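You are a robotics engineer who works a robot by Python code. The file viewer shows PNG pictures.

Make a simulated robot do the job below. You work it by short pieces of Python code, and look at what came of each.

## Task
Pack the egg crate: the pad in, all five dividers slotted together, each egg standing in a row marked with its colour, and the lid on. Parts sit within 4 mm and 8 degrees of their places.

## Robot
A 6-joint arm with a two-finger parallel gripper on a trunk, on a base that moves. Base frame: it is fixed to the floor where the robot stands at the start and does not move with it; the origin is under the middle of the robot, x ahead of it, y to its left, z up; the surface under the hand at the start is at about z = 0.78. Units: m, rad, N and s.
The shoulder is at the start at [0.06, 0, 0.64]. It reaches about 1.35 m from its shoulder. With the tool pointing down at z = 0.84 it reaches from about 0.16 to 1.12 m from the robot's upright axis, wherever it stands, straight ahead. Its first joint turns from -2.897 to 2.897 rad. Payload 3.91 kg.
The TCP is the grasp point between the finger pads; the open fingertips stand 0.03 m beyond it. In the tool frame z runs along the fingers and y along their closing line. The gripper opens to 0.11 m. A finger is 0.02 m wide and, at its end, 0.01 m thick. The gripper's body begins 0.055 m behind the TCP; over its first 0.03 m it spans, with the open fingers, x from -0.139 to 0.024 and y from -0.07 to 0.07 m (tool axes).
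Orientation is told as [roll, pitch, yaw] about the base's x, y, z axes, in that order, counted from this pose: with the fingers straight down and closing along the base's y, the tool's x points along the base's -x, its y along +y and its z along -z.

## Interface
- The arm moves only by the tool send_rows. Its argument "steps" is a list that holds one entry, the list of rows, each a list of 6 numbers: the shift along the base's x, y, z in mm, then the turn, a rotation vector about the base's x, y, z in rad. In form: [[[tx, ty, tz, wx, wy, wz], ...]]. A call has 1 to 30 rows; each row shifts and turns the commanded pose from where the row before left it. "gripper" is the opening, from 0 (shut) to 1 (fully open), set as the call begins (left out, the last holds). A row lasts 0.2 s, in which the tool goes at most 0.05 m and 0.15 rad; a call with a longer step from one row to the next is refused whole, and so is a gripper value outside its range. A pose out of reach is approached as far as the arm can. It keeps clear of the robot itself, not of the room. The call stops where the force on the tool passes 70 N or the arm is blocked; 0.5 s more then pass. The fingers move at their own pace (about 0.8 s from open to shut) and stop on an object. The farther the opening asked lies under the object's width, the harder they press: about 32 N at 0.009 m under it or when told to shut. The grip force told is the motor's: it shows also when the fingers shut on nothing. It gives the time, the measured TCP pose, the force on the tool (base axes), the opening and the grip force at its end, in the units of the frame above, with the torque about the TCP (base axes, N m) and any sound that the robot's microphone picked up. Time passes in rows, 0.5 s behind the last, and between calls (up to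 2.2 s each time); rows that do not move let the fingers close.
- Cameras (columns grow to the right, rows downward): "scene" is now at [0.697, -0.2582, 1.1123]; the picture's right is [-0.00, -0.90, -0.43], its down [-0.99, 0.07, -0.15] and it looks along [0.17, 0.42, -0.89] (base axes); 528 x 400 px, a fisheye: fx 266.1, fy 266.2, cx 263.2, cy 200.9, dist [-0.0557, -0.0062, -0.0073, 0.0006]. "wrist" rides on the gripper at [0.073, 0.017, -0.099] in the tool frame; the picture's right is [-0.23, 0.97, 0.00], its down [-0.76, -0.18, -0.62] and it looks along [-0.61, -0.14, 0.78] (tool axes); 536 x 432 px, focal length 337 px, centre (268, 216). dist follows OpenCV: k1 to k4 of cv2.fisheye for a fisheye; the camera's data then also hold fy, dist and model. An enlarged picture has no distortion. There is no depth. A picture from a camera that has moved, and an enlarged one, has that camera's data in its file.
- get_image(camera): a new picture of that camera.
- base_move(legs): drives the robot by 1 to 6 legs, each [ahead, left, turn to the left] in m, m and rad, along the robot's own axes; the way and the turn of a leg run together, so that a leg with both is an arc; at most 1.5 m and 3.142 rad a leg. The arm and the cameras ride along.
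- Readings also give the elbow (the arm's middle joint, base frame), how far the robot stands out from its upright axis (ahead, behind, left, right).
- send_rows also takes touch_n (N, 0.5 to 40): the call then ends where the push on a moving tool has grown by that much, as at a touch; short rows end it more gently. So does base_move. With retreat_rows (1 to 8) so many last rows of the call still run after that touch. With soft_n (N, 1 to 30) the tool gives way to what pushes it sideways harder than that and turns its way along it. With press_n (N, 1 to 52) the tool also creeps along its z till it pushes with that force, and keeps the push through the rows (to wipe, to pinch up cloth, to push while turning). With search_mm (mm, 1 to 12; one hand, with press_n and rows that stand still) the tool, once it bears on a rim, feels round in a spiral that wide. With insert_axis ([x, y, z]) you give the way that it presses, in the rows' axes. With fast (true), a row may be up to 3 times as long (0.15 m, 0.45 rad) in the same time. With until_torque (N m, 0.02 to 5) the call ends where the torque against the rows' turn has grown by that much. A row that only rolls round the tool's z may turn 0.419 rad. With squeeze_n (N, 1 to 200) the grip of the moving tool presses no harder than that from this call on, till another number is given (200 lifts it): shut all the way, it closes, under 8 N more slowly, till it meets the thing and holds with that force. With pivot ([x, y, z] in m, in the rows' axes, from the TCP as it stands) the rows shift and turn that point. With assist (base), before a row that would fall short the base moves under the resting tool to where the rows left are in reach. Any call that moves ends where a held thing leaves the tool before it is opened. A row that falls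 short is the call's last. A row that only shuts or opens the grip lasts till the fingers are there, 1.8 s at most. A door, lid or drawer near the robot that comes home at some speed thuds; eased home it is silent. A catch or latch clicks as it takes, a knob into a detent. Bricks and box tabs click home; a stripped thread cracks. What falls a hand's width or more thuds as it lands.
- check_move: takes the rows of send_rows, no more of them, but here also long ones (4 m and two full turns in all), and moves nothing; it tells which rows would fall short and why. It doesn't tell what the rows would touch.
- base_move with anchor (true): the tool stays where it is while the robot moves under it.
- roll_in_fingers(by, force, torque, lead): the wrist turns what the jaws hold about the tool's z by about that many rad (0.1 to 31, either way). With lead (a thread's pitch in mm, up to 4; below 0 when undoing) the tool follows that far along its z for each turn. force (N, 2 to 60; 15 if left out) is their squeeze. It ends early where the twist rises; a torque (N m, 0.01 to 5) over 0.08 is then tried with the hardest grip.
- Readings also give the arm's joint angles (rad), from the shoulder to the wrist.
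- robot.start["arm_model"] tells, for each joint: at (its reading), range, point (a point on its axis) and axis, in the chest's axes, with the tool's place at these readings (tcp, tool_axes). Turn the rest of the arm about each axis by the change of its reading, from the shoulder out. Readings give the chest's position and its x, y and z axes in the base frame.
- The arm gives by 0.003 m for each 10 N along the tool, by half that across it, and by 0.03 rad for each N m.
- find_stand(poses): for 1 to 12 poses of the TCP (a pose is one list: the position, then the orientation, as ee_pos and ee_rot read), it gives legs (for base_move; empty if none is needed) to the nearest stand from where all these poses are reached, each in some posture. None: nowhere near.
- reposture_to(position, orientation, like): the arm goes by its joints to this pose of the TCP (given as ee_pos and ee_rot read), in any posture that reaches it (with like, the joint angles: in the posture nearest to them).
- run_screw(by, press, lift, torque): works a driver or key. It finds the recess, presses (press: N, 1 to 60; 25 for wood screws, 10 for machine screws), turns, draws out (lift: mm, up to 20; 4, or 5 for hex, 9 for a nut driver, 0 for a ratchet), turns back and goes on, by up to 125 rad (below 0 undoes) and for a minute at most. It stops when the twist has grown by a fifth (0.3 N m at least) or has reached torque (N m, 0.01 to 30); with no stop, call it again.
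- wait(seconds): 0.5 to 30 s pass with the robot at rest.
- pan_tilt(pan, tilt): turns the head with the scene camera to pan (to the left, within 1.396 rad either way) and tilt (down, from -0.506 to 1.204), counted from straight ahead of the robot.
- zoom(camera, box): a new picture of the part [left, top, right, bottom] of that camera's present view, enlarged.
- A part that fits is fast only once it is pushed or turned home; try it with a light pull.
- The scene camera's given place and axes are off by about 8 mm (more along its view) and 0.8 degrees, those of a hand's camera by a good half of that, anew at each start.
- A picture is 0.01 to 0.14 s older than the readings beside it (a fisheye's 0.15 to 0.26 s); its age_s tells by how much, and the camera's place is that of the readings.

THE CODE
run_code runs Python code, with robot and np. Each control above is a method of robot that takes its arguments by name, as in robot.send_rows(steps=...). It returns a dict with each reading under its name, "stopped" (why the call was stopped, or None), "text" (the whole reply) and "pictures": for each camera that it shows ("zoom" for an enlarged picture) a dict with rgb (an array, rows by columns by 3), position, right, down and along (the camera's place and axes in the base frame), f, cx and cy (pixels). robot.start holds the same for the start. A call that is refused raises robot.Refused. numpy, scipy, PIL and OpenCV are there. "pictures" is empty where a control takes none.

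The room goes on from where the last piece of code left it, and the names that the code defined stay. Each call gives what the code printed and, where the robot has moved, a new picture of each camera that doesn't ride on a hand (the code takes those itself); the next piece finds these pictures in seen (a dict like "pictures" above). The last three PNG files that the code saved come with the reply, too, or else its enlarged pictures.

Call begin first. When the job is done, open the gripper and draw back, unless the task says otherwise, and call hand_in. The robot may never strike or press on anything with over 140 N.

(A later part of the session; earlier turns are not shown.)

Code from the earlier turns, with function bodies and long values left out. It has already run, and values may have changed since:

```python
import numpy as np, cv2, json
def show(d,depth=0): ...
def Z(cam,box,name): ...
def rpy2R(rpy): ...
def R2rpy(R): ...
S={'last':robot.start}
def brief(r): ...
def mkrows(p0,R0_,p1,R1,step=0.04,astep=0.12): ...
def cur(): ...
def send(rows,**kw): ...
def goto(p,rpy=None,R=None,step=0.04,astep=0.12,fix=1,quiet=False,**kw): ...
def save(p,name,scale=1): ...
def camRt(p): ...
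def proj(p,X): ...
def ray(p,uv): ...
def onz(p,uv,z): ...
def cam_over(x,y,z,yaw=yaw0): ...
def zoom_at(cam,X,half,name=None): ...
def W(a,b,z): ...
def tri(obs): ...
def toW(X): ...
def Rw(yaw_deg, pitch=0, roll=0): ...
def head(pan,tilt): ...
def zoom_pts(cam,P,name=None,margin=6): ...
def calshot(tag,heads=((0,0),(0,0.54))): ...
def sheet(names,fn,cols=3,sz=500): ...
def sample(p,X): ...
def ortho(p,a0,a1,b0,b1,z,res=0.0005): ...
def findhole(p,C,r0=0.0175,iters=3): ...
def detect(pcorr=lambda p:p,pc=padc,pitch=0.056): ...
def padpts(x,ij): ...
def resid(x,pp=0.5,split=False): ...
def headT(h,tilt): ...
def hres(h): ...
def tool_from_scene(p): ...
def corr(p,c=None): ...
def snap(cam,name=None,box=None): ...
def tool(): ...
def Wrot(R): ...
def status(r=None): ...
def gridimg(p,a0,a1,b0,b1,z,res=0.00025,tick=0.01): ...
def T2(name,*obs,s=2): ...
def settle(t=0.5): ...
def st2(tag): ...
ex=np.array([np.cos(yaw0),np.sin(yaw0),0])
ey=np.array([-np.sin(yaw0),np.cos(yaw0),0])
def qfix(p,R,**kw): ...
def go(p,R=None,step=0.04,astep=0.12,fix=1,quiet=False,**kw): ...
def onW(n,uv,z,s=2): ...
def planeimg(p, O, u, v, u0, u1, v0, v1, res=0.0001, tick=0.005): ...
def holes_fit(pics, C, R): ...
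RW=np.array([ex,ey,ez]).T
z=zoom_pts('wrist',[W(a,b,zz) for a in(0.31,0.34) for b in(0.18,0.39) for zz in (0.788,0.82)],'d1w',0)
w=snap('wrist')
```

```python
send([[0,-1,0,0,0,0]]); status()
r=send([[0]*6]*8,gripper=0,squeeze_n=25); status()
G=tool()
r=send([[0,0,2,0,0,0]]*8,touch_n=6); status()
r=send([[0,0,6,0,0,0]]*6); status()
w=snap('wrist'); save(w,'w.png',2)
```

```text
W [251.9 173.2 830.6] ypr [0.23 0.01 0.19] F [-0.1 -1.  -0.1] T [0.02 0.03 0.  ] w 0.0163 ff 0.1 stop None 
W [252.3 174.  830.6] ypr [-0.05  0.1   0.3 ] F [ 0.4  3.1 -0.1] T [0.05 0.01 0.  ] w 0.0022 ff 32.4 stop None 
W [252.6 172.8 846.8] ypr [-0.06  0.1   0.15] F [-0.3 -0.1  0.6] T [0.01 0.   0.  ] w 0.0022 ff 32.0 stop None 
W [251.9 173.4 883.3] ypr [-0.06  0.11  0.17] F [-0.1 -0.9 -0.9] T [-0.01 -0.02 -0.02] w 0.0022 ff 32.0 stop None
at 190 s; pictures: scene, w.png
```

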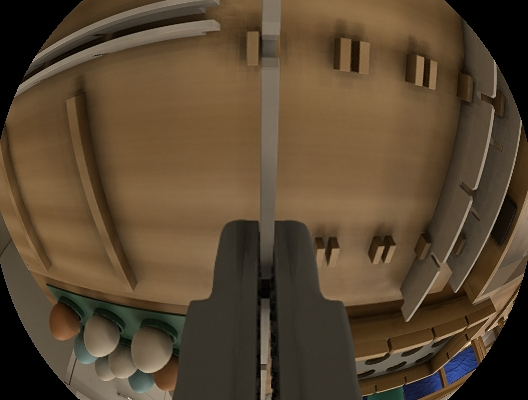

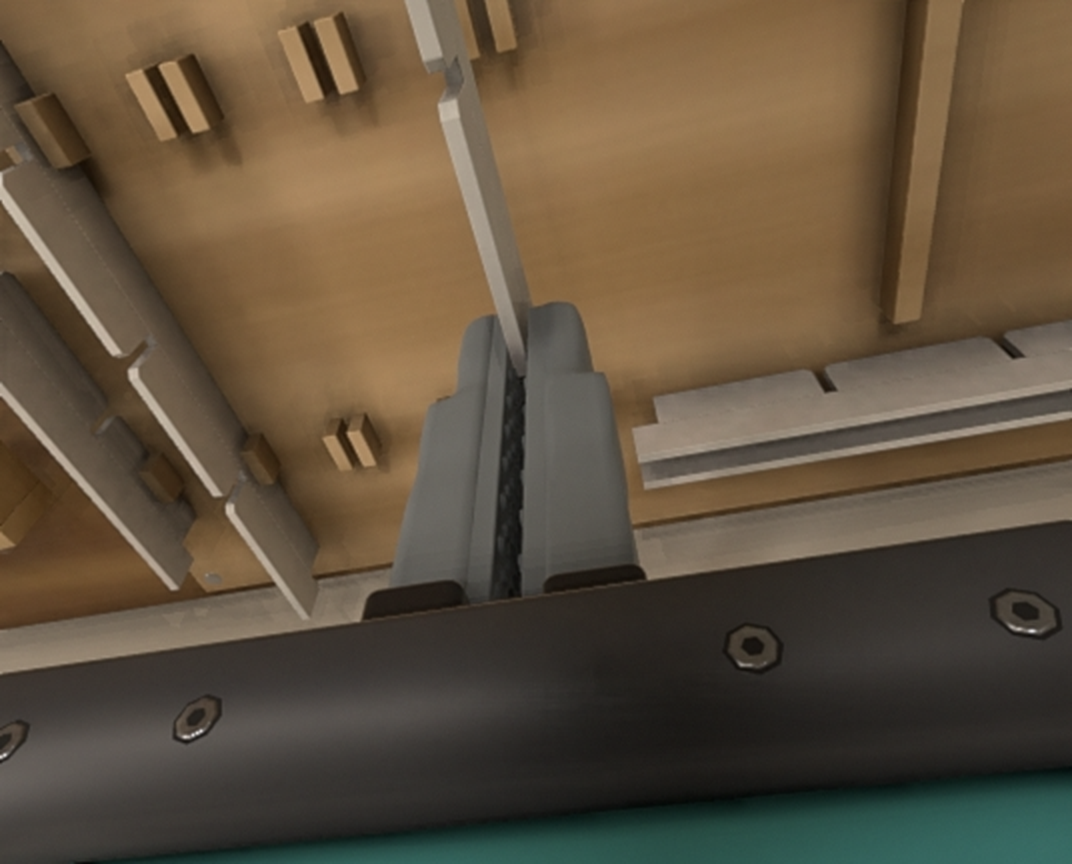

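```python
go(W(0.245,0.173,0.92),Rw(0),fix=0,quiet=True)
go(W(0.06,0.03,0.92),Rw(0),fix=0,quiet=True)
go(W(0.028,0.0,0.92),Rw(90),fix=0,quiet=True)
go(W(0.028,0.0,0.876),Rw(90),step=0.015)
def inhand(ztop,half,fn='o.png'):
    # strips of the held divider's top edge in tool coordinates (x along, y across)
    ims=[]
    head(0,0.54); tp,Rt=tool()
    def strip(cam,x0,x1):
        tp,Rt=tool()
        P=[tp+Rt@np.array([x_,y_,ztop]) for x_ in (x0,x1) for y_ in (-0.012,0.012)]
        z=zoom_pts(cam,P,margin=3)
        return planeimg(z,tp+Rt[:,2]*ztop,Rt[:,1],Rt[:,0],-0.012,0.012,x0,x1,0.0001)
    ims.append(strip('wrist',0.0,0.07)); ims.append(strip('scene',-0.07,0.0))
    head(0,0); ims.append(strip('scene',-half-0.01,-half+0.06))
    h=min(i.shape[0] for i in ims)
    save(np.hstack([i[:h] for i in ims]),fn,1.5)
inhand(0.0121,0.12)
```

```text
W [ 28.6  -0.3 875.4] ypr [89.96 -0.11  0.12] F [ 0.7 -0.5  0.5] T [-0.02 -0.01  0.01] w 0.0022 ff 32.3 stop None
at 201 s; pictures: scene, o.png
```

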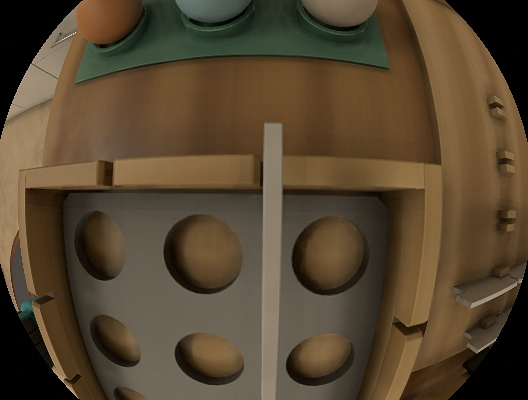

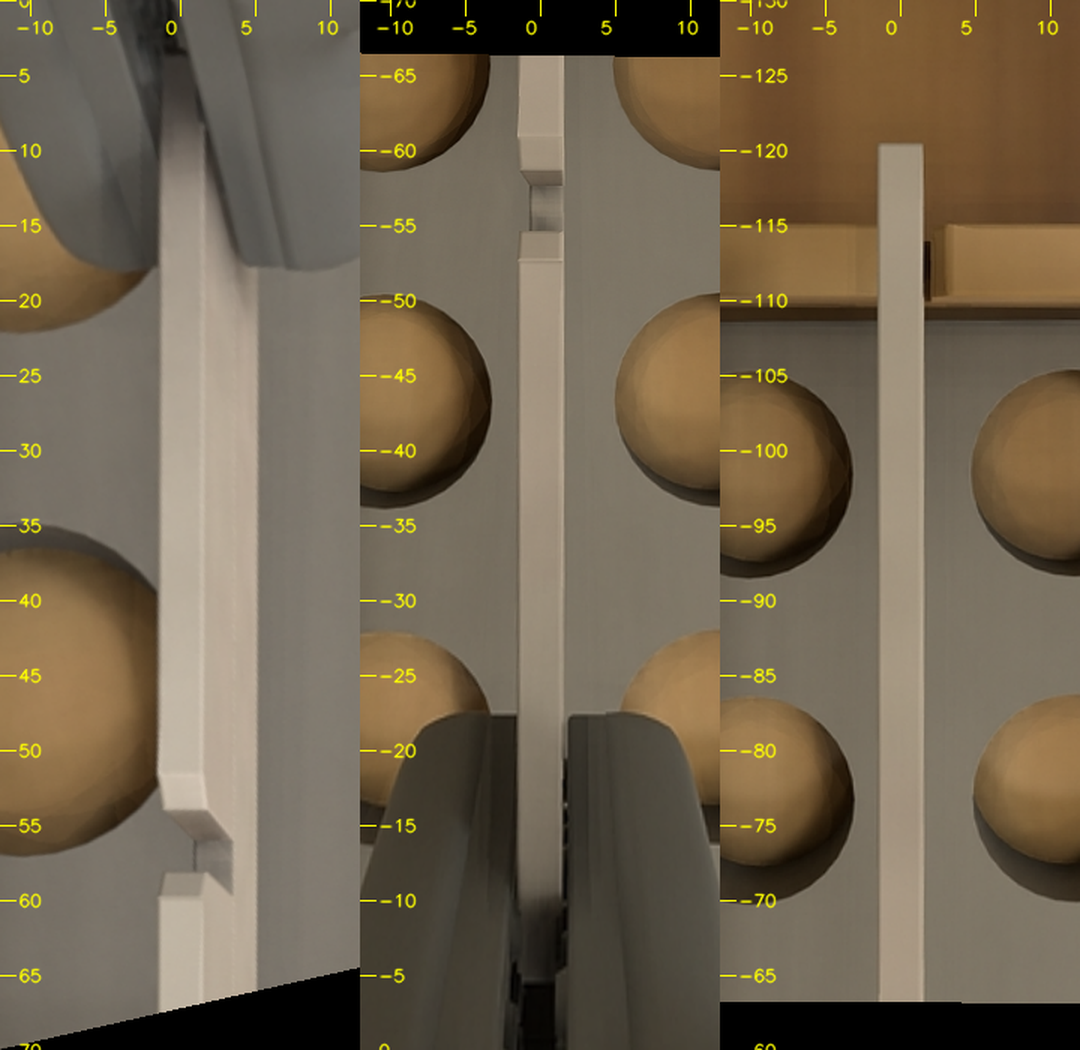

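```python
def descend(p_xy,z,step=0.001,touch=2.5,R=None):
    p0,Rc=tool(); n=int(np.ceil((p0[2]-z)/step)); dz=(p0[2]-z)/n*1000
    while n>0:
        r=send([[0,0,-dz,0,0,0]]*min(n,30),touch_n=touch); n-=30
        if r['stopped']: break
    status(); return r
def center(a,b):
    settle(); p0,Rc=tool(); t=W(a,b,p0[2]); d=np.round((t-p0)*1000*0.98); d[2]=0
    if d.any(): send([list(d)+[0,0,0]]); settle()
    status()
center(0.028,-0.0007)
r=descend(None,0.871); center(0.028,-0.0007)
r=descend(None,0.856)
if not r['stopped']:
    center(0.028,-0.0007)
    s=snap('scene'); save(s,'s.png',2)
```

```text
W [ 27.3   0.4 875.3] ypr [89.98 -0.16  0.11] F [ 0.4  0.9 -0.1] T [0.02 0.02 0.01] w 0.0022 ff 31.6 stop None 
W [ 26.7   0.4 870.5] ypr [89.99 -0.16  0.1 ] F [ 0.1  0.4 -0.3] T [ 0.    0.   -0.02] w 0.0022 ff 32.4 stop None 
W [ 28.3  -0.3 870.3] ypr [89.98 -0.16  0.1 ] F [ 0.8  0.2 -0.1] T [ 0.    0.02 -0.02] w 0.0022 ff 31.8 stop None 
W [ 29.2  -1.9 864.2] ypr [89.98 -0.4   0.1 ] F [-0.   1.2 -0.3] T [0.1  0.04 0.02] w 0.0022 ff 32.6 stop stopped in row 9: the force on the tool changed by as much as was asked; the commanded pose now lies on the row's line, as far along as the tool got
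at 207 s; pictures: scene
```

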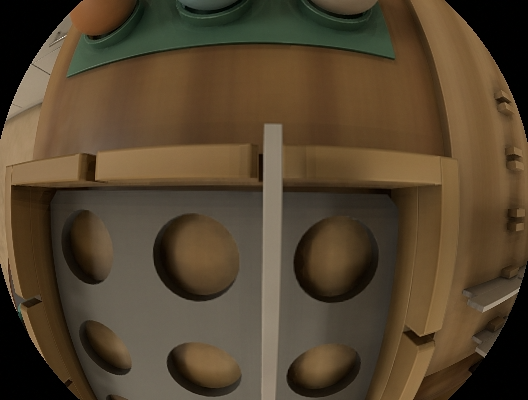

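```python
def center(a,b,tol=0.0005,n=6,verbose=False):
    for i in range(n):
        p0,Rc=tool(); t=W(a,b,p0[2]); d=(t-p0)
        if np.abs(toW(t)-toW(p0)).max()<tol: break
        send([list(d*1000*0.7)+[0,0,0],[0]*6])
        if verbose: status()
    status()
settle(); status()
send([[0,0,1,0,0,0]]); status()
center(0.028,-0.0007,verbose=True)
z=zoom_pts('scene',[W(a,b,0.826) for a in(0.01,0.046) for b in(0.095,0.13)]); save(z,'z1.png',1.5)
w=snap('wrist'); save(w,'w.png',2)
```

```text
W [ 29.9  -1.6 864. ] ypr [89.98 -0.15  0.1 ] F [-0.1  0.5  0.1] T [ 0.02 -0.01 -0.02] w 0.0022 ff 32.4 stop None 
W [ 29.7  -1.8 864.7] ypr [90.   -0.29  0.09] F [ 0.   1.  -0.1] T [ 0.09 -0.04 -0.02] w 0.0022 ff 32.0 stop None 
W [ 29.3  -1.3 865.4] ypr [89.98 -0.16  0.1 ] F [0.3 0.7 0.1] T [ 0.   -0.01  0.  ] w 0.0022 ff 32.1 stop None 
W [ 27.9  -0.8 865.1] ypr [89.99 -0.15  0.09] F [-0.5 -0.1 -0.2] T [ 0.   -0.03  0.01] w 0.0022 ff 32.6 stop None 
W [ 27.9  -0.8 865.1] ypr [89.99 -0.15  0.09] F [-0.5 -0.1 -0.2] T [ 0.   -0.03  0.01] w 0.0022 ff 32.6 stop None
at 210 s; pictures: scene, z1.png, w.png
```

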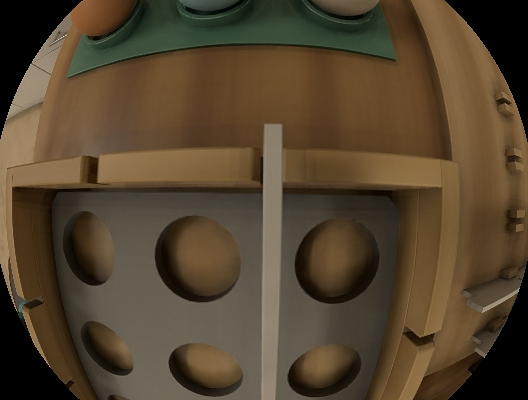

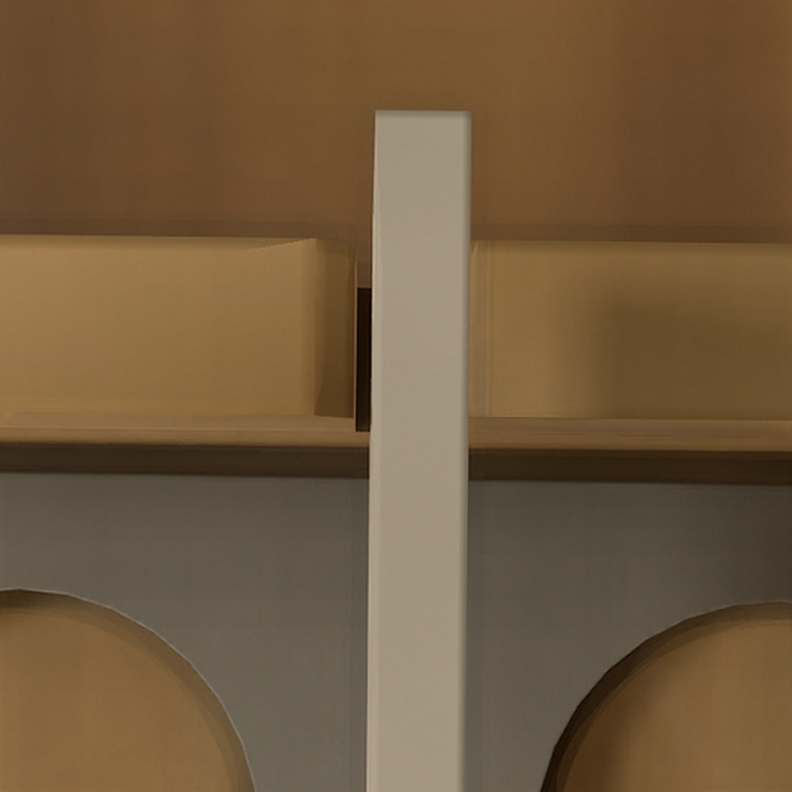

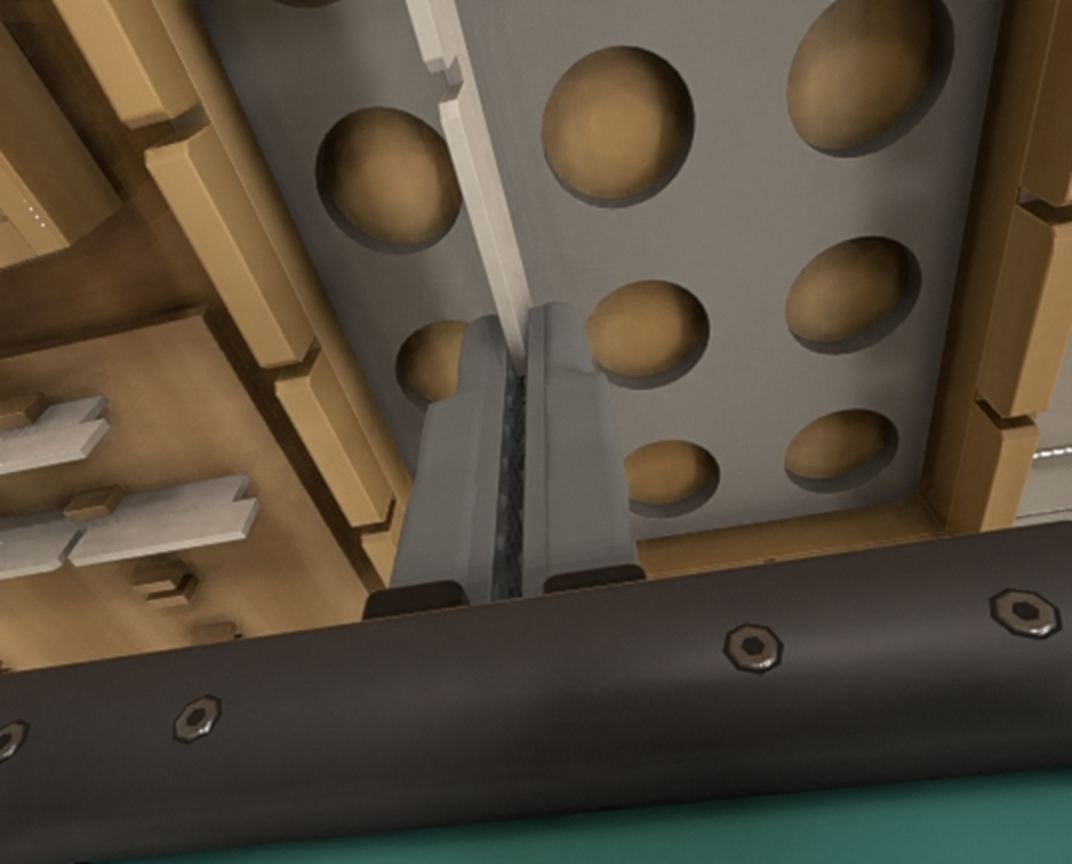

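```python
def servo_down(a,b,z,dz=0.002,touch=3,gain=0.5,verbose=True):
    for i in range(60):
        p0,Rc=tool()
        if p0[2]<z+0.0005: break
        d=(W(a,b,p0[2])-p0)*gain; d[2]=-min(dz,p0[2]-z)
        r=send([list(d*500)+[0,0,0]]*2,touch_n=touch)
        if verbose: status()
        if r['stopped']: return r
    return S['r']
r=servo_down(0.028,-0.0007,0.837)
```

```text
W [ 27.7  -0.4 862.7] ypr [89.98 -0.16  0.11] F [-0.1 -0.5 -0.6] T [ 0.04 -0.    0.03] w 0.0022 ff 32.7 stop None 
W [ 27.3  -0.5 860.4] ypr [89.98 -0.16  0.11] F [-0.1 -0.3 -0.8] T [0.01 0.01 0.  ] w 0.0022 ff 32.4 stop None 
W [ 28.1  -0.5 859.2] ypr [89.98 -0.15  0.12] F [-0.4  0.6 -0.2] T [ 0.02  0.01 -0.02] w 0.0022 ff 31.7 stop None 
W [ 27.6  -0.8 857.2] ypr [89.98 -0.15  0.1 ] F [-0.8 -0.5  0. ] T [-0.02  0.02 -0.04] w 0.0022 ff 31.6 stop None 
W [ 27.5  -0.5 854.9] ypr [89.98 -0.15  0.1 ] F [-0.7  0.6  0. ] T [0.02 0.01 0.01] w 0.0022 ff 31.8 stop None 
W [ 27.9  -0.9 852. ] ypr [89.97 -0.17  0.1 ] F [0.  0.2 0.3] T [0.   0.02 0.01] w 0.0022 ff 32.0 stop None 
W [ 27.7  -0.6 850.8] ypr [89.96 -0.16  0.09] F [ 0.2 -0.1  0. ] T [-0.    0.03  0.02] w 0.0022 ff 31.4 stop None 
W [ 28.3  -1.1 848.4] ypr [89.98 -0.15  0.11] F [ 1.1  0.2 -0.7] T [ 0.   -0.01  0.  ] w 0.0022 ff 32.3 stop None 
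W [ 28.9  -0.7 847.3] ypr [89.93 -0.13  0.17] F [-1.   0.1 -0.5] T [-0.05  0.03 -0.09] w 0.0022 ff 31.4 stop None 
W [ 28.6  -0.4 844.8] ypr [89.98 -0.15  0.12] F [-0.4  0.4  0.5] T [-0.02  0.01  0.  ] w 0.0022 ff 31.8 stop None 
W [ 27.8  -0.7 843.1] ypr [89.97 -0.17  0.11] F [ 0.3  0.  -0.6] T [-0.    0.01  0.01] w 0.0022 ff 31.8 stop None 
W [ 27.7  -0.4 841.9] ypr [89.94 -0.17  0.1 ] F [ 0.1  0.7 -0.8] T [-0.   -0.02 -0.01] w 0.0022 ff 32.0 stop None 
W [ 28.1  -0.8 839.5] ypr [89.97 -0.16  0.11] F [-0.2  0.8  0.3] T [-0.03  0.02  0.  ] w 0.0022 ff 31.8 stop None 
W [ 27.6   0.1 838.2] ypr [89.94 -0.11  0.1 ] F [-0.5 -1.   2.1] T [-0.24 -0.01 -0.04] w 0.0022 ff 31.8 stop stopped in row 2: the force on the tool changed by as much as was asked; the commanded pose now lies on the row's line, as far along as the tool got
at 222 s; pictures: scene
```

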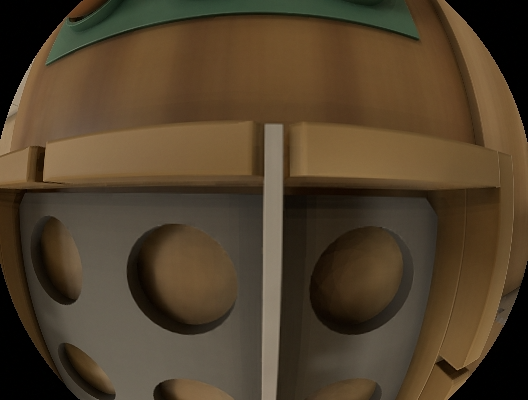

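```python
send([[0,0,0.8,0,0,0]]); center(0.028,-0.0007,tol=0.0004)
send([[0]*6]*5,gripper=0.14); status()
go(W(0.028,0,0.88),Rw(90),step=0.01,fix=0)
head(0,0.54)
go(W(0.06,0.03,0.92),Rw(0),fix=0,quiet=True)
go(W(0.2523,0.0551,0.92),Rw(0),fix=0,quiet=True)
go(W(0.2523,0.0551,0.86),Rw(0),step=0.015)
go(W(0.2523,0.0551,0.8305),Rw(0),step=0.004,touch_n=3,fix=0)
center(0.2523,0.0551)
w=snap('wrist'); save(w,'w.png',2)
```

```text
W [ 27.6  -0.8 838.9] ypr [89.94 -0.15  0.08] F [ 0.6  1.2 -0.6] T [-0.03 -0.02 -0.03] w 0.0022 ff 32.2 stop None 
W [ 28.1  -1.1 838.7] ypr [89.94 -0.12  0.13] F [-0.3  0.4  0. ] T [ 0.01 -0.01  0.01] w 0.0151 ff 0.0 stop None 
W [ 29.2   0.3 879.6] ypr [89.95 -0.14  0.1 ] F [0.5 0.2 0.6] T [ 0.02 -0.01  0.02] w 0.0151 ff 0.0 stop None 
W [252.3  54.8 859.1] ypr [-0.07 -0.09 -0.19] F [ 0.2 -0.  -0.3] T [-0.01 -0.    0.01] w 0.0151 ff 0.1 stop None 
W [252.4  55.7 830.5] ypr [-0.07 -0.1  -0.19] F [-0.4  0.5 -0.1] T [-0.02  0.   -0.01] w 0.0151 ff 0.0 stop None 
W [252.3  55.3 830.6] ypr [-0.07 -0.1  -0.19] F [-0.4  0.6  0.1] T [0.01 0.03 0.01] w 0.0151 ff 0.1 stop None
at 237 s; pictures: scene, w.png
```

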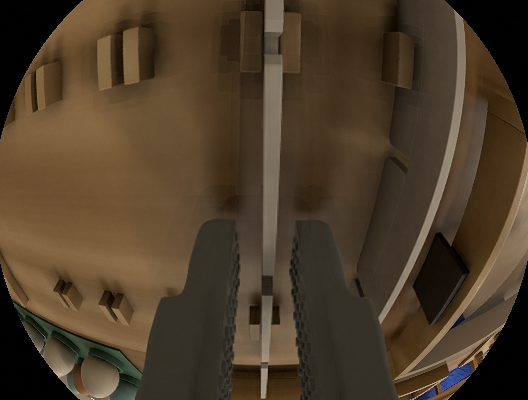

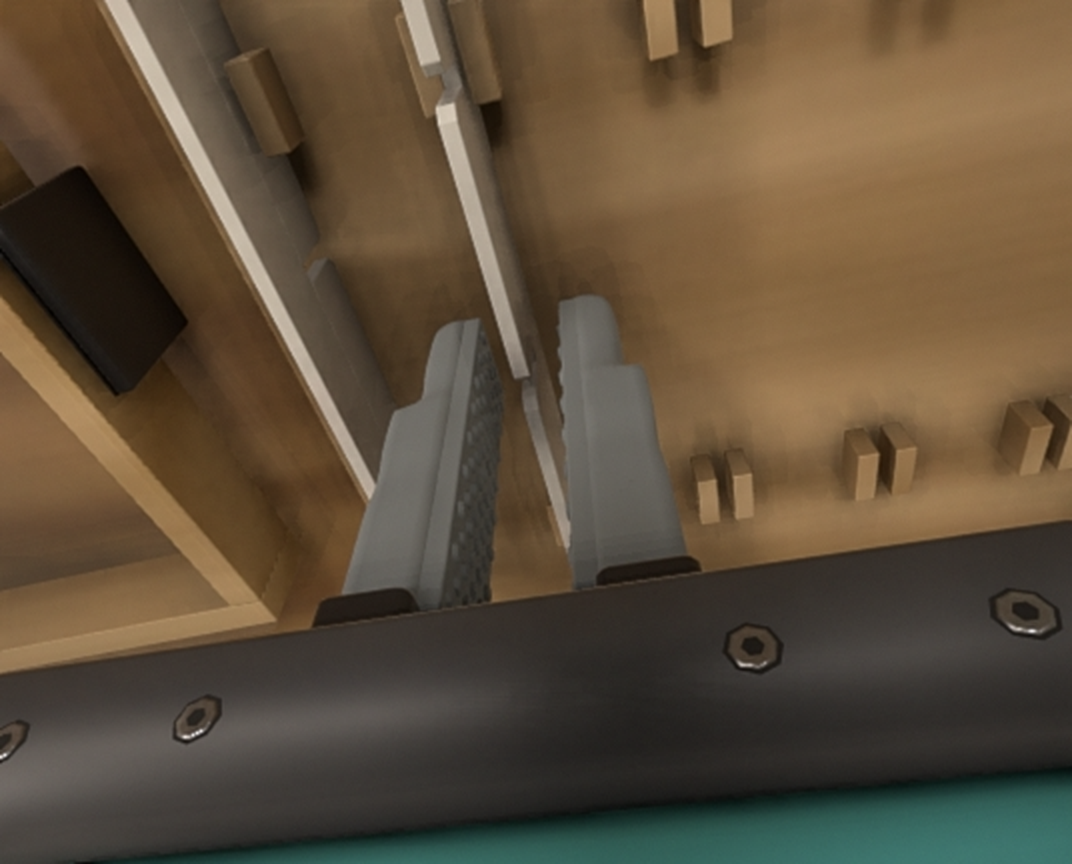

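```python
r=send([[0]*6]*8,gripper=0); status()
r=send([[0,0,2,0,0,0]]*8,touch_n=6); status()
assert not r['stopped']
go(W(0.250,0.055,0.92),Rw(0),fix=0,quiet=True,step=0.015)
go(W(0.0,0.0,0.92),Rw(0),fix=0,quiet=True)
go(W(-0.028,0.0,0.92),Rw(90),fix=0,quiet=True)
go(W(-0.028,0.0,0.876),Rw(90),step=0.015)
inhand(0.0121,0.12)
```

```text
W [252.2  54.5 830.2] ypr [-0.05 -0.04  0.2 ] F [-0.3  1.2 -0.6] T [-0.01 -0.01  0.01] w 0.002 ff 31.5 stop None 
W [252.8  54.2 847.4] ypr [-0.06 -0.01  0.19] F [-0.   0.6 -0.2] T [0.03 0.01 0.  ] w 0.002 ff 31.5 stop None 
W [-27.8   0.3 876.4] ypr [90.   -0.06  0.11] F [ 0.2 -0.4 -0.1] T [-0.02  0.02  0.02] w 0.002 ff 32.2 stop None
at 252 s; pictures: scene, o.png
```

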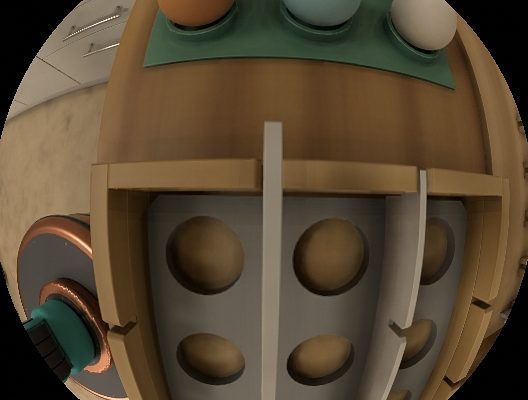

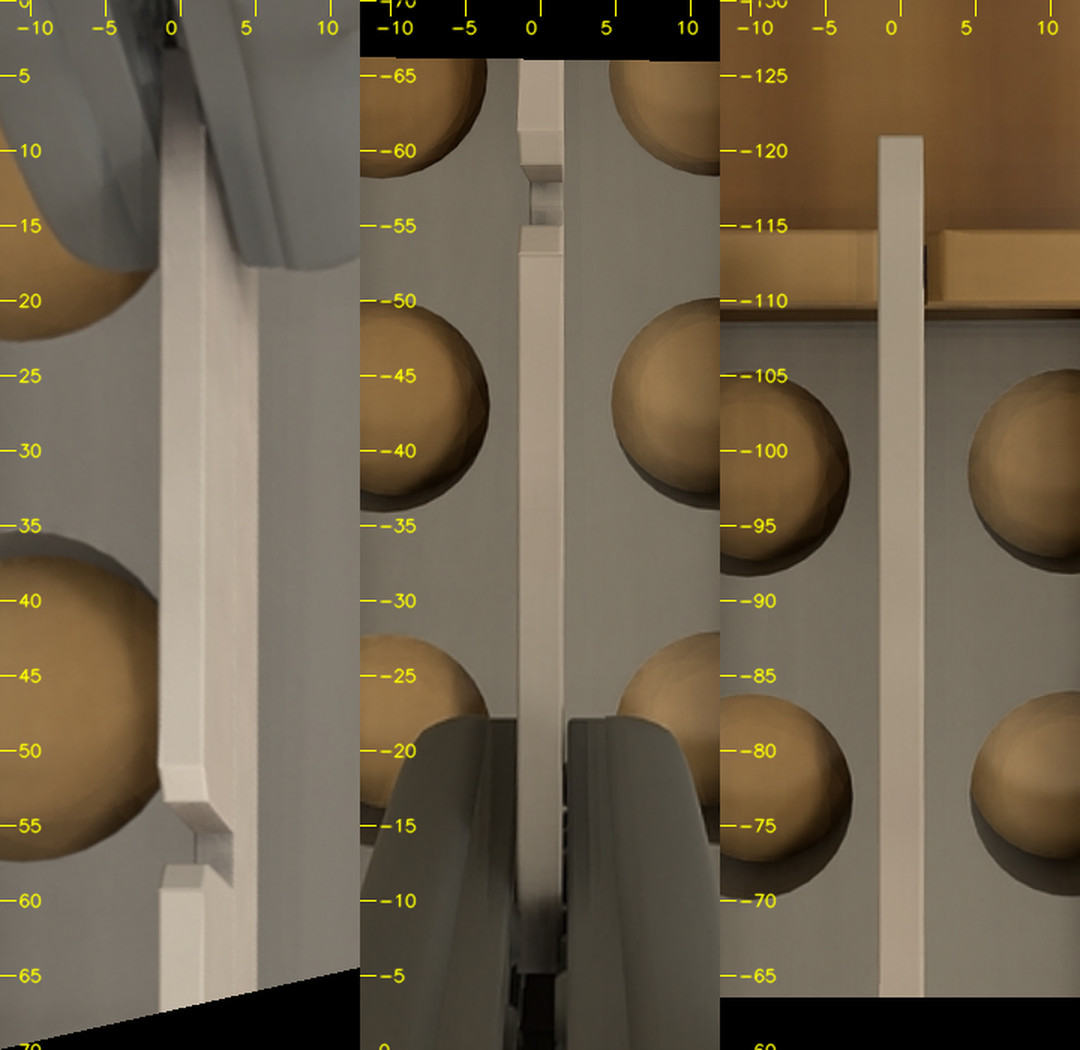

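```python
center(-0.028,-0.0011)
r=servo_down(-0.028,-0.0011,0.8365)
```

```text
W [-28.2  -0.7 876.4] ypr [90.   -0.09  0.11] F [-0.2  0.   0.2] T [0.01 0.   0.  ] w 0.002 ff 32.4 stop None 
W [-28.5  -1.4 875.2] ypr [90.   -0.09  0.11] F [ 0.2 -0.2 -0.1] T [ 0.02 -0.01 -0.04] w 0.002 ff 32.2 stop None 
W [-27.6  -1.  872.8] ypr [90.   -0.08  0.12] F [ 0.2 -0.3 -0.6] T [-0.03  0.02  0.  ] w 0.002 ff 32.1 stop None 
W [-28.   -1.6 870.2] ypr [90.   -0.1   0.11] F [-0.8 -0.1  0.4] T [-0.01 -0.01 -0.01] w 0.002 ff 31.5 stop None 
W [-28.5  -1.1 868.9] ypr [90.   -0.09  0.1 ] F [-0.3  0.6  0.7] T [-0.01  0.01  0.01] w 0.002 ff 31.9 stop None 
W [-28.   -1.3 866.2] ypr [89.99 -0.09  0.12] F [ 0.1  0.4 -0.9] T [ 0.03 -0.01  0.01] w 0.002 ff 31.8 stop None 
W [-27.9  -1.1 863.6] ypr [90.   -0.1   0.13] F [ 0.2 -0.2  0.4] T [-0.01  0.02  0.  ] w 0.002 ff 32.2 stop None 
W [-27.4  -1.3 862. ] ypr [89.99 -0.09  0.12] F [-0.2 -1.4 -0.1] T [ 0.03 -0.04  0.02] w 0.002 ff 32.0 stop None 
W [-28.1  -0.5 860.7] ypr [90.   -0.08  0.11] F [-1.3  0.2  0. ] T [-0.    0.01  0.  ] w 0.002 ff 31.6 stop None 
W [-28.4  -1.2 858.1] ypr [90.   -0.09  0.11] F [ 1.1  0.4 -0.2] T [-0.02 -0.02  0.  ] w 0.002 ff 32.2 stop None 
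W [-27.7  -0.5 855.7] ypr [90.   -0.08  0.13] F [-0.1  0.1  0.1] T [0.   0.   0.01] w 0.002 ff 31.4 stop None 
W [-28.   -1.1 854.8] ypr [90.  -0.1  0.1] F [ 0.  -0.6 -0.2] T [ 0.03 -0.01  0.01] w 0.002 ff 32.3 stop None 
W [-28.2  -0.9 852.2] ypr [90.   -0.07  0.1 ] F [-0.1  0.5 -0.6] T [ 0.01 -0.01  0.  ] w 0.002 ff 31.5 stop None 
W [-27.6  -1.7 849.7] ypr [89.99 -0.09  0.13] F [ 0.1  1.  -1.6] T [ 0.01 -0.01 -0.01] w 0.002 ff 32.0 stop None 
W [-27.9  -1.3 848.7] ypr [90.   -0.08  0.11] F [ 0.5 -0.3 -0.1] T [-0.    0.01  0.  ] w 0.002 ff 31.4 stop None 
W [-27.7  -1.5 846.4] ypr [90.   -0.07  0.12] F [-0.1  0.1  0.1] T [-0.02  0.02  0.01] w 0.002 ff 31.8 stop None 
W [-28.1  -2.  844. ] ypr [90.   -0.09  0.13] F [ 0.8 -0.6 -1.4] T [ 0.   -0.03  0.01] w 0.002 ff 31.8 stop None 
W [-27.9  -0.3 842.8] ypr [90.01 -0.07  0.11] F [ 1.  -0.9 -0.6] T [-0.01  0.02  0.03] w 0.002 ff 32.1 stop None 
W [-28.2  -0.6 840.7] ypr [90.   -0.1   0.11] F [ 0.1  0.6 -0.3] T [-0.    0.01  0.02] w 0.002 ff 32.3 stop None 
W [-28.   -0.8 838.4] ypr [89.99 -0.05  0.11] F [0.2 0.2 1.3] T [0.16 0.01 0.06] w 0.002 ff 31.8 stop None 
W [-28.2  -0.5 838.4] ypr [90.   -0.11  0.12] F [0.1 0.2 0.2] T [0.03 0.01 0.01] w 0.002 ff 32.4 stop stopped in row 2: the force on the tool changed by as much as was asked; the commanded pose now lies on the row's line, as far along as the tool got
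at 269 s; pictures: scene
```

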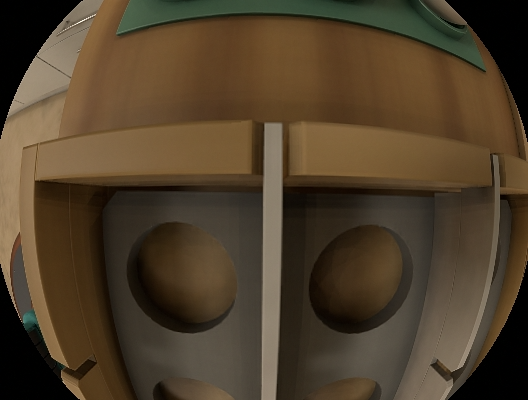

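```python
send([[0,0,0.5,0,0,0]]); center(-0.028,-0.0011,tol=0.0004)
send([[0]*6]*5,gripper=0.14); status()
go(W(-0.028,0,0.89),Rw(90),step=0.01,fix=0)
def crate_view(name,z=0.8265,res=0.0002,h=0.97):
    if abs(S['r']['head pan, tilt'][1])>0.01: head(0,0)
    go(W(-0.11,0,h),Rw(0),fix=0,quiet=True); settle()
    p=zoom_pts('scene',[W(a,b,0.827) for a in(-0.1,0.1) for b in(-0.13,0.13)],name,0)
    save(gridimg(p,-0.11,0.11,-0.135,0.135,z,res),'o.png'); return p
go(W(-0.028,0,0.95),Rw(90),fix=0,quiet=True)
crate_view('k4');
```

```text
W [-28.   -1.3 838.8] ypr [90.   -0.08  0.11] F [0.8 0.2 0.3] T [ 0.02 -0.   -0.04] w 0.002 ff 32.1 stop None 
W [-28.3  -0.9 838.7] ypr [90.   -0.05  0.16] F [-0.5 -0.2  0.3] T [ 0.    0.   -0.01] w 0.0154 ff 0.0 stop None 
W [-28.1  -1.2 889.5] ypr [90.02 -0.06 -0.31] F [-0.7  0.  -0.6] T [-0.02  0.04  0.03] w 0.0154 ff 0.0 stop None
at 278 s; pictures: scene, o.png
```

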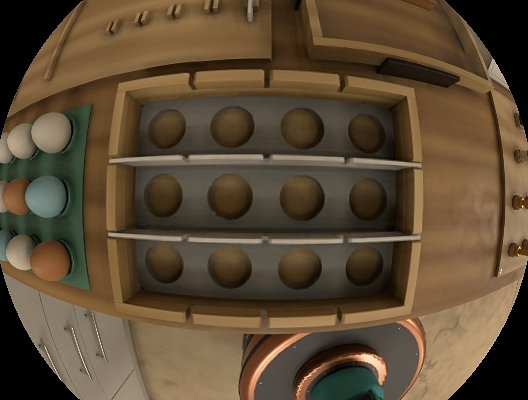

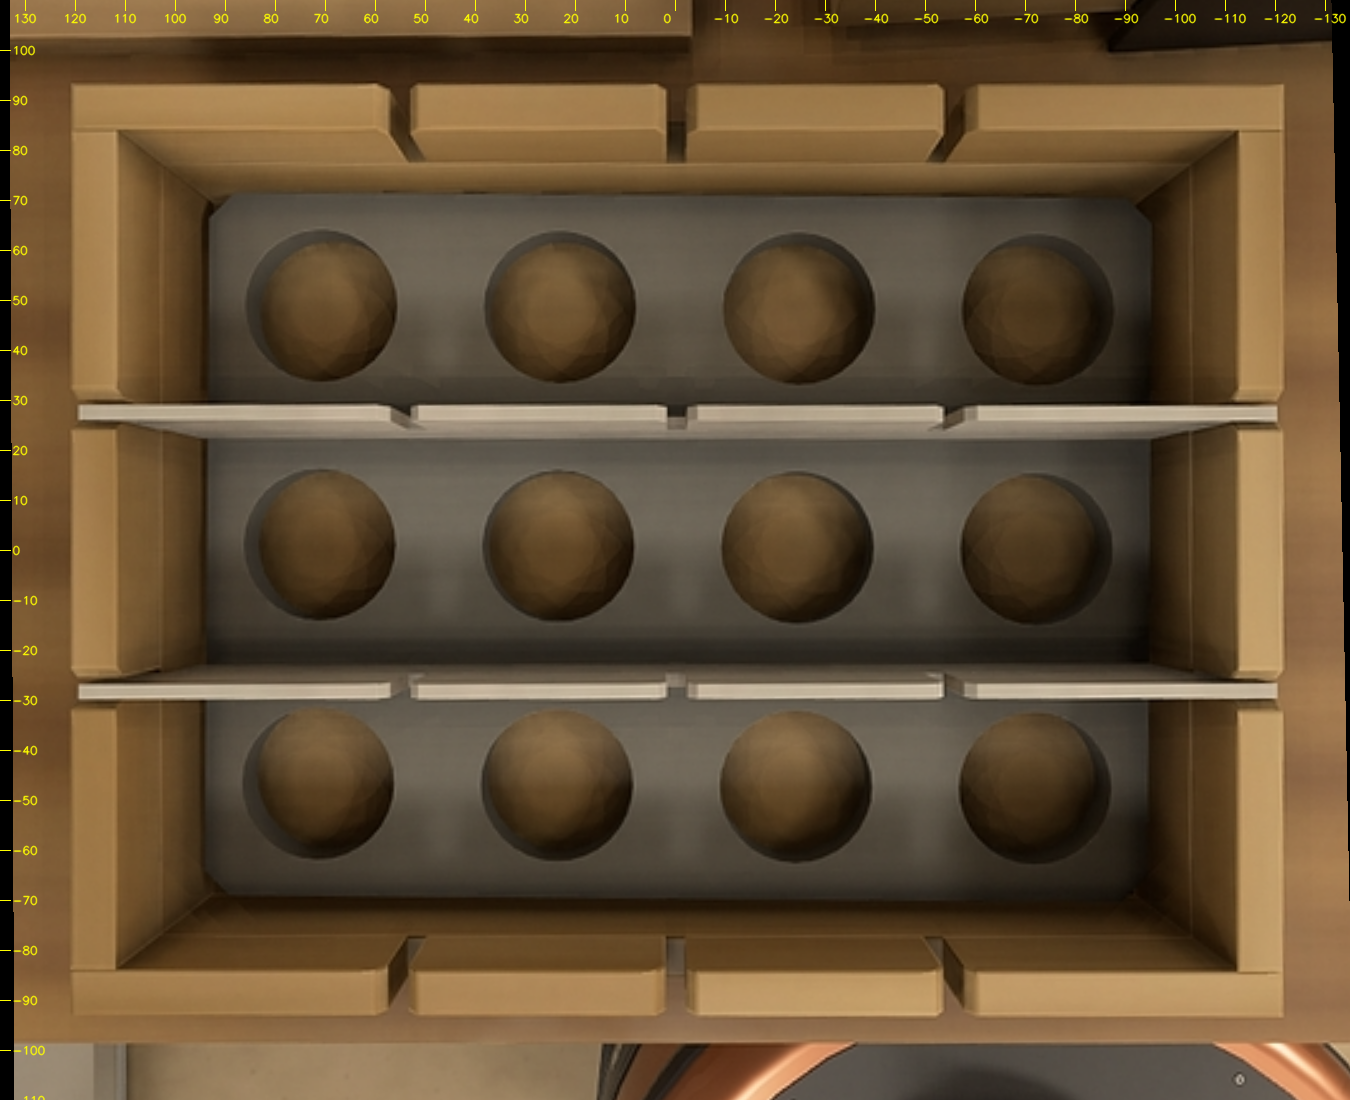

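```python
head(0,0.54)
go(W(0.2523,0.0151,0.92),Rw(0),fix=0,quiet=True)
go(W(0.2523,0.0151,0.86),Rw(0),step=0.015)
go(W(0.2523,0.0151,0.8305),Rw(0),step=0.004,touch_n=3,fix=0)
center(0.2525,0.0149)
w=snap('wrist'); save(w,'w.png',2)
```

```text
W [252.7  15.5 859.2] ypr [-0.31  0.27 -0.  ] F [-0.9 -0.8  0.2] T [ 0.   -0.01 -0.02] w 0.0154 ff 0.0 stop None 
W [252.5  15.4 830.8] ypr [ 0.15 -0.06 -0.02] F [ 1.  -0.1 -0.2] T [0.03 0.03 0.  ] w 0.0154 ff 0.0 stop None 
W [252.5  15.4 830.8] ypr [ 0.15 -0.06 -0.02] F [ 1.  -0.1 -0.2] T [0.03 0.03 0.  ] w 0.0154 ff 0.0 stop None
at 286 s; pictures: scene, w.png
```

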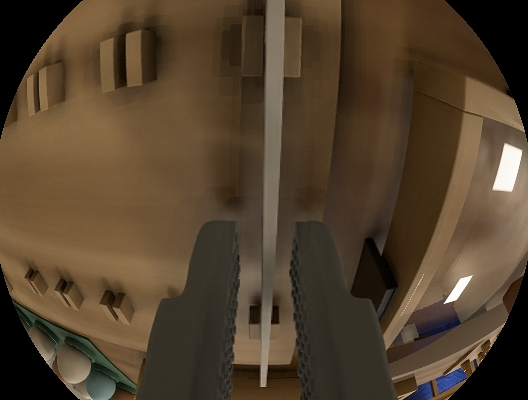

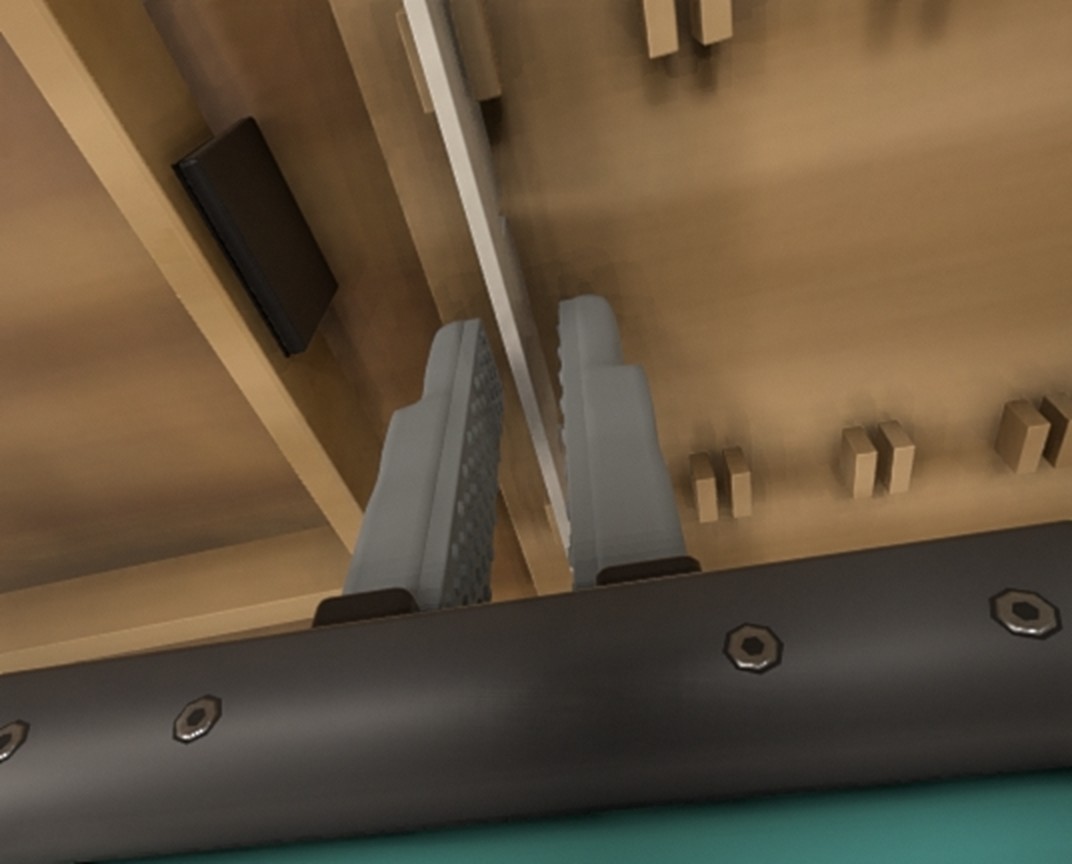

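```python
r=send([[0]*6]*8,gripper=0); status()
r=send([[0,0,2,0,0,0]]*8,touch_n=6); status()
assert not r['stopped']
go(W(0.250,0.015,0.92),Rw(0),fix=0,quiet=True,step=0.015)
go(W(0.0,-0.056,0.92),Rw(0),fix=0,quiet=True)
go(W(0.0,-0.056,0.876),Rw(0),step=0.015)
inhand(0.0122,0.092)
```

```text
W [252.3  15.2 831.2] ypr [ 0.09 -0.01 -0.05] F [ 0.4 -0.2  1.4] T [-0.05 -0.04 -0.01] w 0.0022 ff 32.0 stop None 
W [251.8  15.4 847.3] ypr [ 0.15  0.01 -0.02] F [0.1 0.  0.3] T [-0.    0.03  0.  ] w 0.0022 ff 31.7 stop None 
W [  0.2 -56.5 876.7] ypr [ 0.17  0.22 -0.08] F [ 0.   0.  -0.4] T [-0.01 -0.   -0.01] w 0.0022 ff 31.9 stop None
at 298 s; pictures: scene, o.png
```

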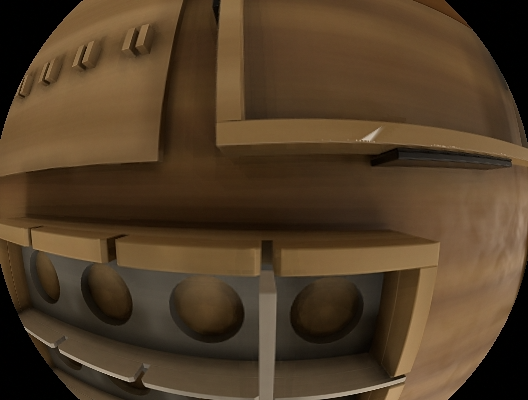

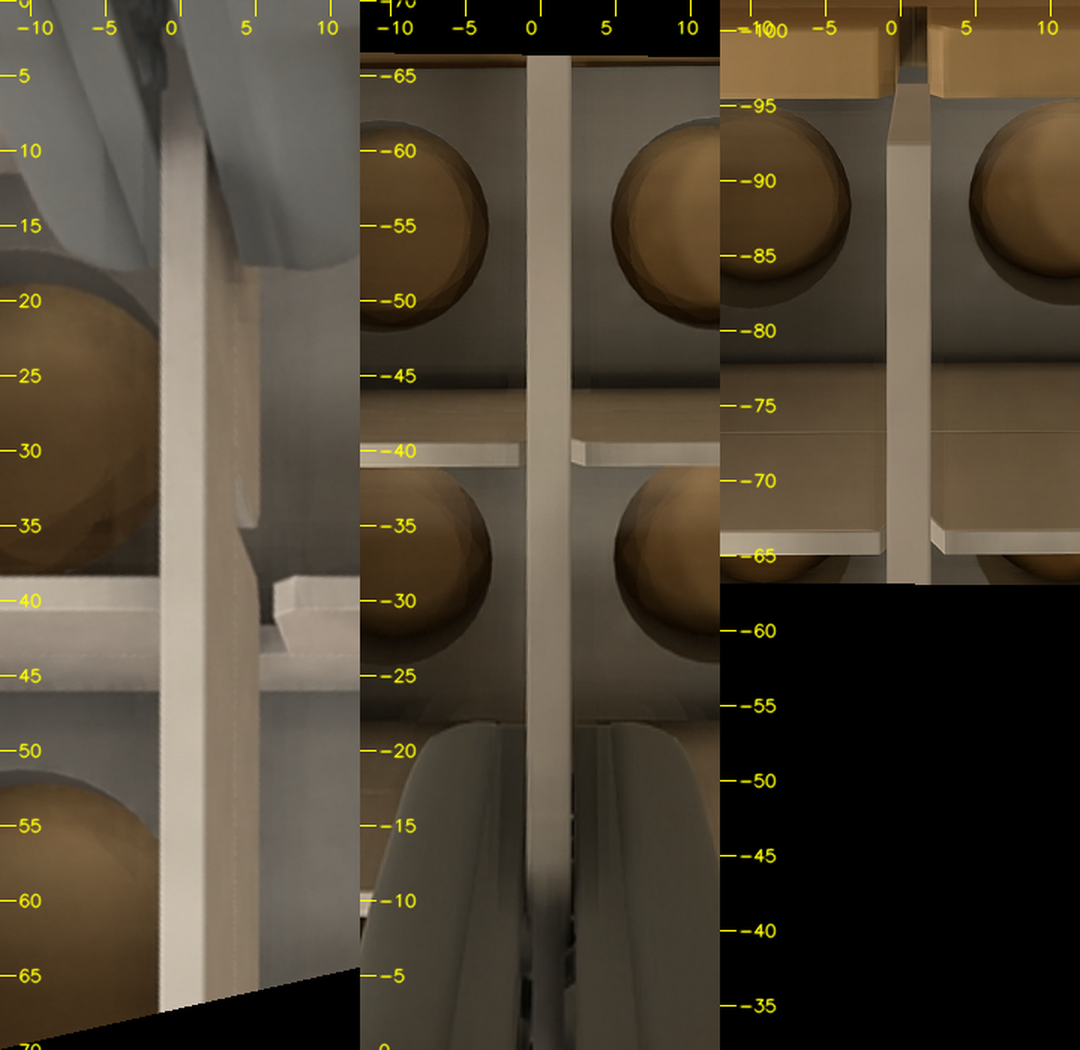

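```python
print(S['r']['head pan, tilt']); status(); print(toW(cur()[0])*1000,Wrot(cur()[1]))
tp,Rt=tool()
z=zoom_pts('scene',[W(a,b,zz) for a in(0.07,0.10) for b in(-0.066,-0.046) for zz in (0.826,0.865)],margin=3)
a=planeimg(z,W(0,0,tp[2]-0.0122),-ey,-ex,0.046,0.066,-0.10,-0.07,0.00005,0.002)
b=planeimg(z,W(0,0,0.8265),-ey,-ex,0.046,0.066,-0.10,-0.07,0.00005,0.002)
save(np.hstack([a,b]),'o.png',1.3)
```

```text
[0.0, 0.0]
W [  0.1 -56.3 876.8] ypr [ 0.14  0.18 -0.1 ] F [-0.2  0.3 -0.2] T [ 0.    0.   -0.03] w 0.0022 ff 31.8 stop None 
[  0.3877 -54.8939 876.5   ] [ 0.1464  0.1719 -0.1146]
at 298 s; pictures: o.png
```

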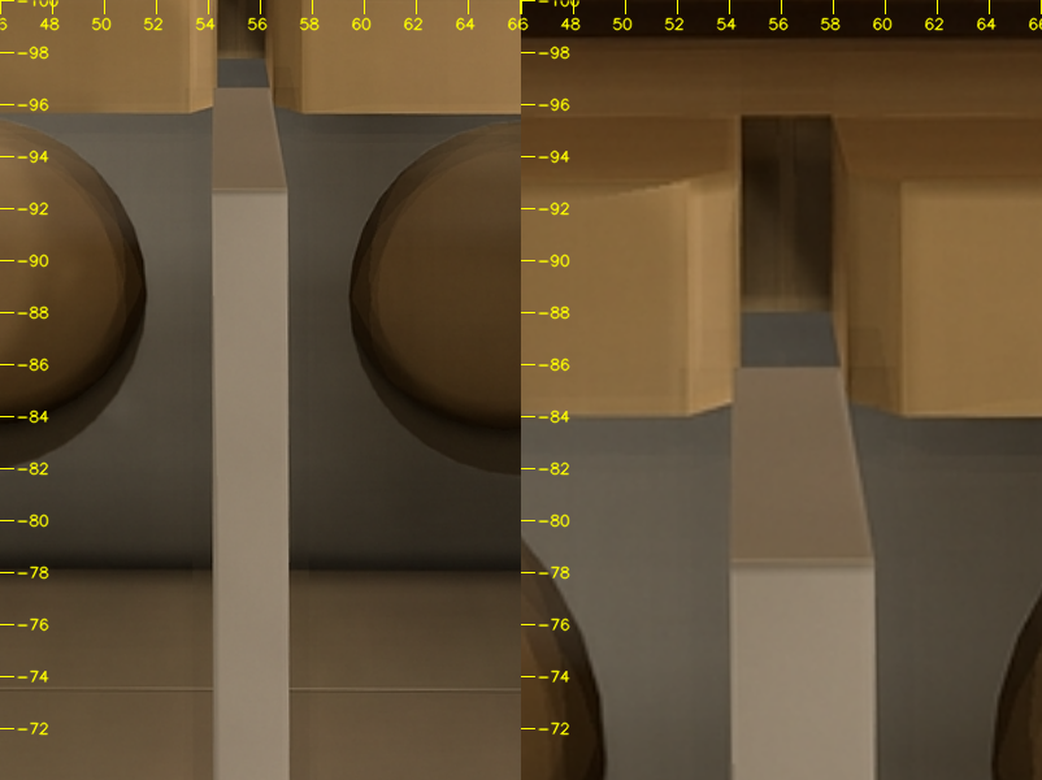

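```python
center(-0.0007,-0.0568,tol=0.0004)
r=servo_down(-0.0007,-0.0568,0.8368)
w=snap('wrist'); save(w,'w.png',2)
```

```text
W [ -0.5 -57.4 877.2] ypr [ 0.14  0.18 -0.1 ] F [-0.8 -0.7 -0.5] T [-0.02  0.03  0.  ] w 0.0022 ff 32.1 stop None 
W [  0.2 -56.9 875.7] ypr [ 0.14  0.2  -0.11] F [ 1.   0.3 -0.5] T [ 0.02 -0.   -0.02] w 0.0022 ff 32.1 stop None 
W [ -0.9 -56.7 873.5] ypr [ 0.14  0.16 -0.1 ] F [-0.3 -0.  -0.6] T [-0.01 -0.01  0.01] w 0.0022 ff 32.2 stop None 
W [ -0.5 -56.9 871.1] ypr [ 0.14  0.17 -0.1 ] F [-0.6  0.1 -0.2] T [ 0.02 -0.   -0.01] w 0.0022 ff 32.3 stop None 
W [ -0.6 -56.6 870. ] ypr [ 0.14  0.17 -0.1 ] F [-0.7  0.4  0.1] T [ 0.03 -0.01  0.01] w 0.0022 ff 31.8 stop None 
W [ -0.8 -56.6 867.5] ypr [ 0.14  0.17 -0.11] F [-0.7 -0.4 -0.2] T [0.01 0.03 0.  ] w 0.0022 ff 32.1 stop None 
W [  0.1 -56.3 866.3] ypr [ 0.14  0.19 -0.1 ] F [ 0.6  0.3 -0.1] T [-0.02  0.    0.02] w 0.0022 ff 31.4 stop None 
W [ -1.5 -57.  863.9] ypr [ 0.14  0.17 -0.09] F [ 0.6  0.5 -0.2] T [ 0.01  0.03 -0.02] w 0.0022 ff 31.9 stop None 
W [ -0.4 -56.7 861.4] ypr [ 0.14  0.2  -0.1 ] F [ 0.3 -0.2 -0.2] T [-0.02  0.   -0.03] w 0.0022 ff 32.5 stop None 
W [ -0.7 -57.3 859.9] ypr [ 0.14  0.19 -0.1 ] F [-0.6 -0.   0.2] T [-0.01 -0.03  0.02] w 0.0022 ff 31.9 stop None 
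W [ -1.2 -57.4 857.6] ypr [-0.04  0.25 -0.01] F [-0.6  1.7  0.5] T [ 0.05  0.01 -0.12] w 0.0022 ff 32.2 stop None 
W [ -0.4 -57.2 856.2] ypr [ 0.15  0.18 -0.11] F [0.2 0.1 0.2] T [-0.   -0.04  0.03] w 0.0022 ff 32.0 stop None 
W [  0.3 -56.8 853.7] ypr [ 0.14  0.17 -0.09] F [-0.4 -0.3 -0.3] T [-0.   -0.02  0.  ] w 0.0022 ff 31.8 stop None 
W [ -0.1 -56.3 851.7] ypr [ 0.05  0.13 -0.12] F [-0.4 -0.6  0.4] T [-0.05  0.01 -0.06] w 0.0022 ff 31.8 stop None 
W [ -1.  -57.1 849.5] ypr [ 0.1   0.14 -0.08] F [1.4 0.2 0.8] T [-0.    0.01  0.03] w 0.0022 ff 31.3 stop None 
W [ -1.  -56.7 847.1] ypr [ 0.12  0.16 -0.09] F [ 0.9  0.2 -0.1] T [ 0.03 -0.04 -0.03] w 0.0022 ff 32.2 stop None 
W [ -0.3 -56.9 845.9] ypr [ 0.15  0.19 -0.1 ] F [-0.3  1.2  0.3] T [ 0.    0.   -0.01] w 0.0022 ff 32.4 stop None 
W [ -1.  -56.7 843.8] ypr [ 0.13  0.15 -0.1 ] F [2.1 0.7 0.3] T [ 0.03 -0.01  0.  ] w 0.0022 ff 31.9 stop None 
W [ -1.1 -57.2 840.8] ypr [ 0.05  0.16 -0.06] F [1.8 1.1 1. ] T [-0.01 -0.03 -0.01] w 0.0022 ff 31.8 stop None 
W [ -0.4 -56.7 839.7] ypr [ 0.14  0.18 -0.1 ] F [ 0.1  0.1 -0.8] T [ 0.01  0.01 -0.01] w 0.0022 ff 31.7 stop None 
W [ -0.6 -56.5 839.4] ypr [ 0.08  0.04 -0.13] F [ 0.3 -0.1  1.1] T [-0.05 -0.04 -0.01] w 0.0022 ff 32.2 stop stopped in row 2: the force on the tool changed by as much as was asked; the commanded pose now lies on the row's line, as far along as the tool got
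at 318 s; pictures: scene, w.png
```

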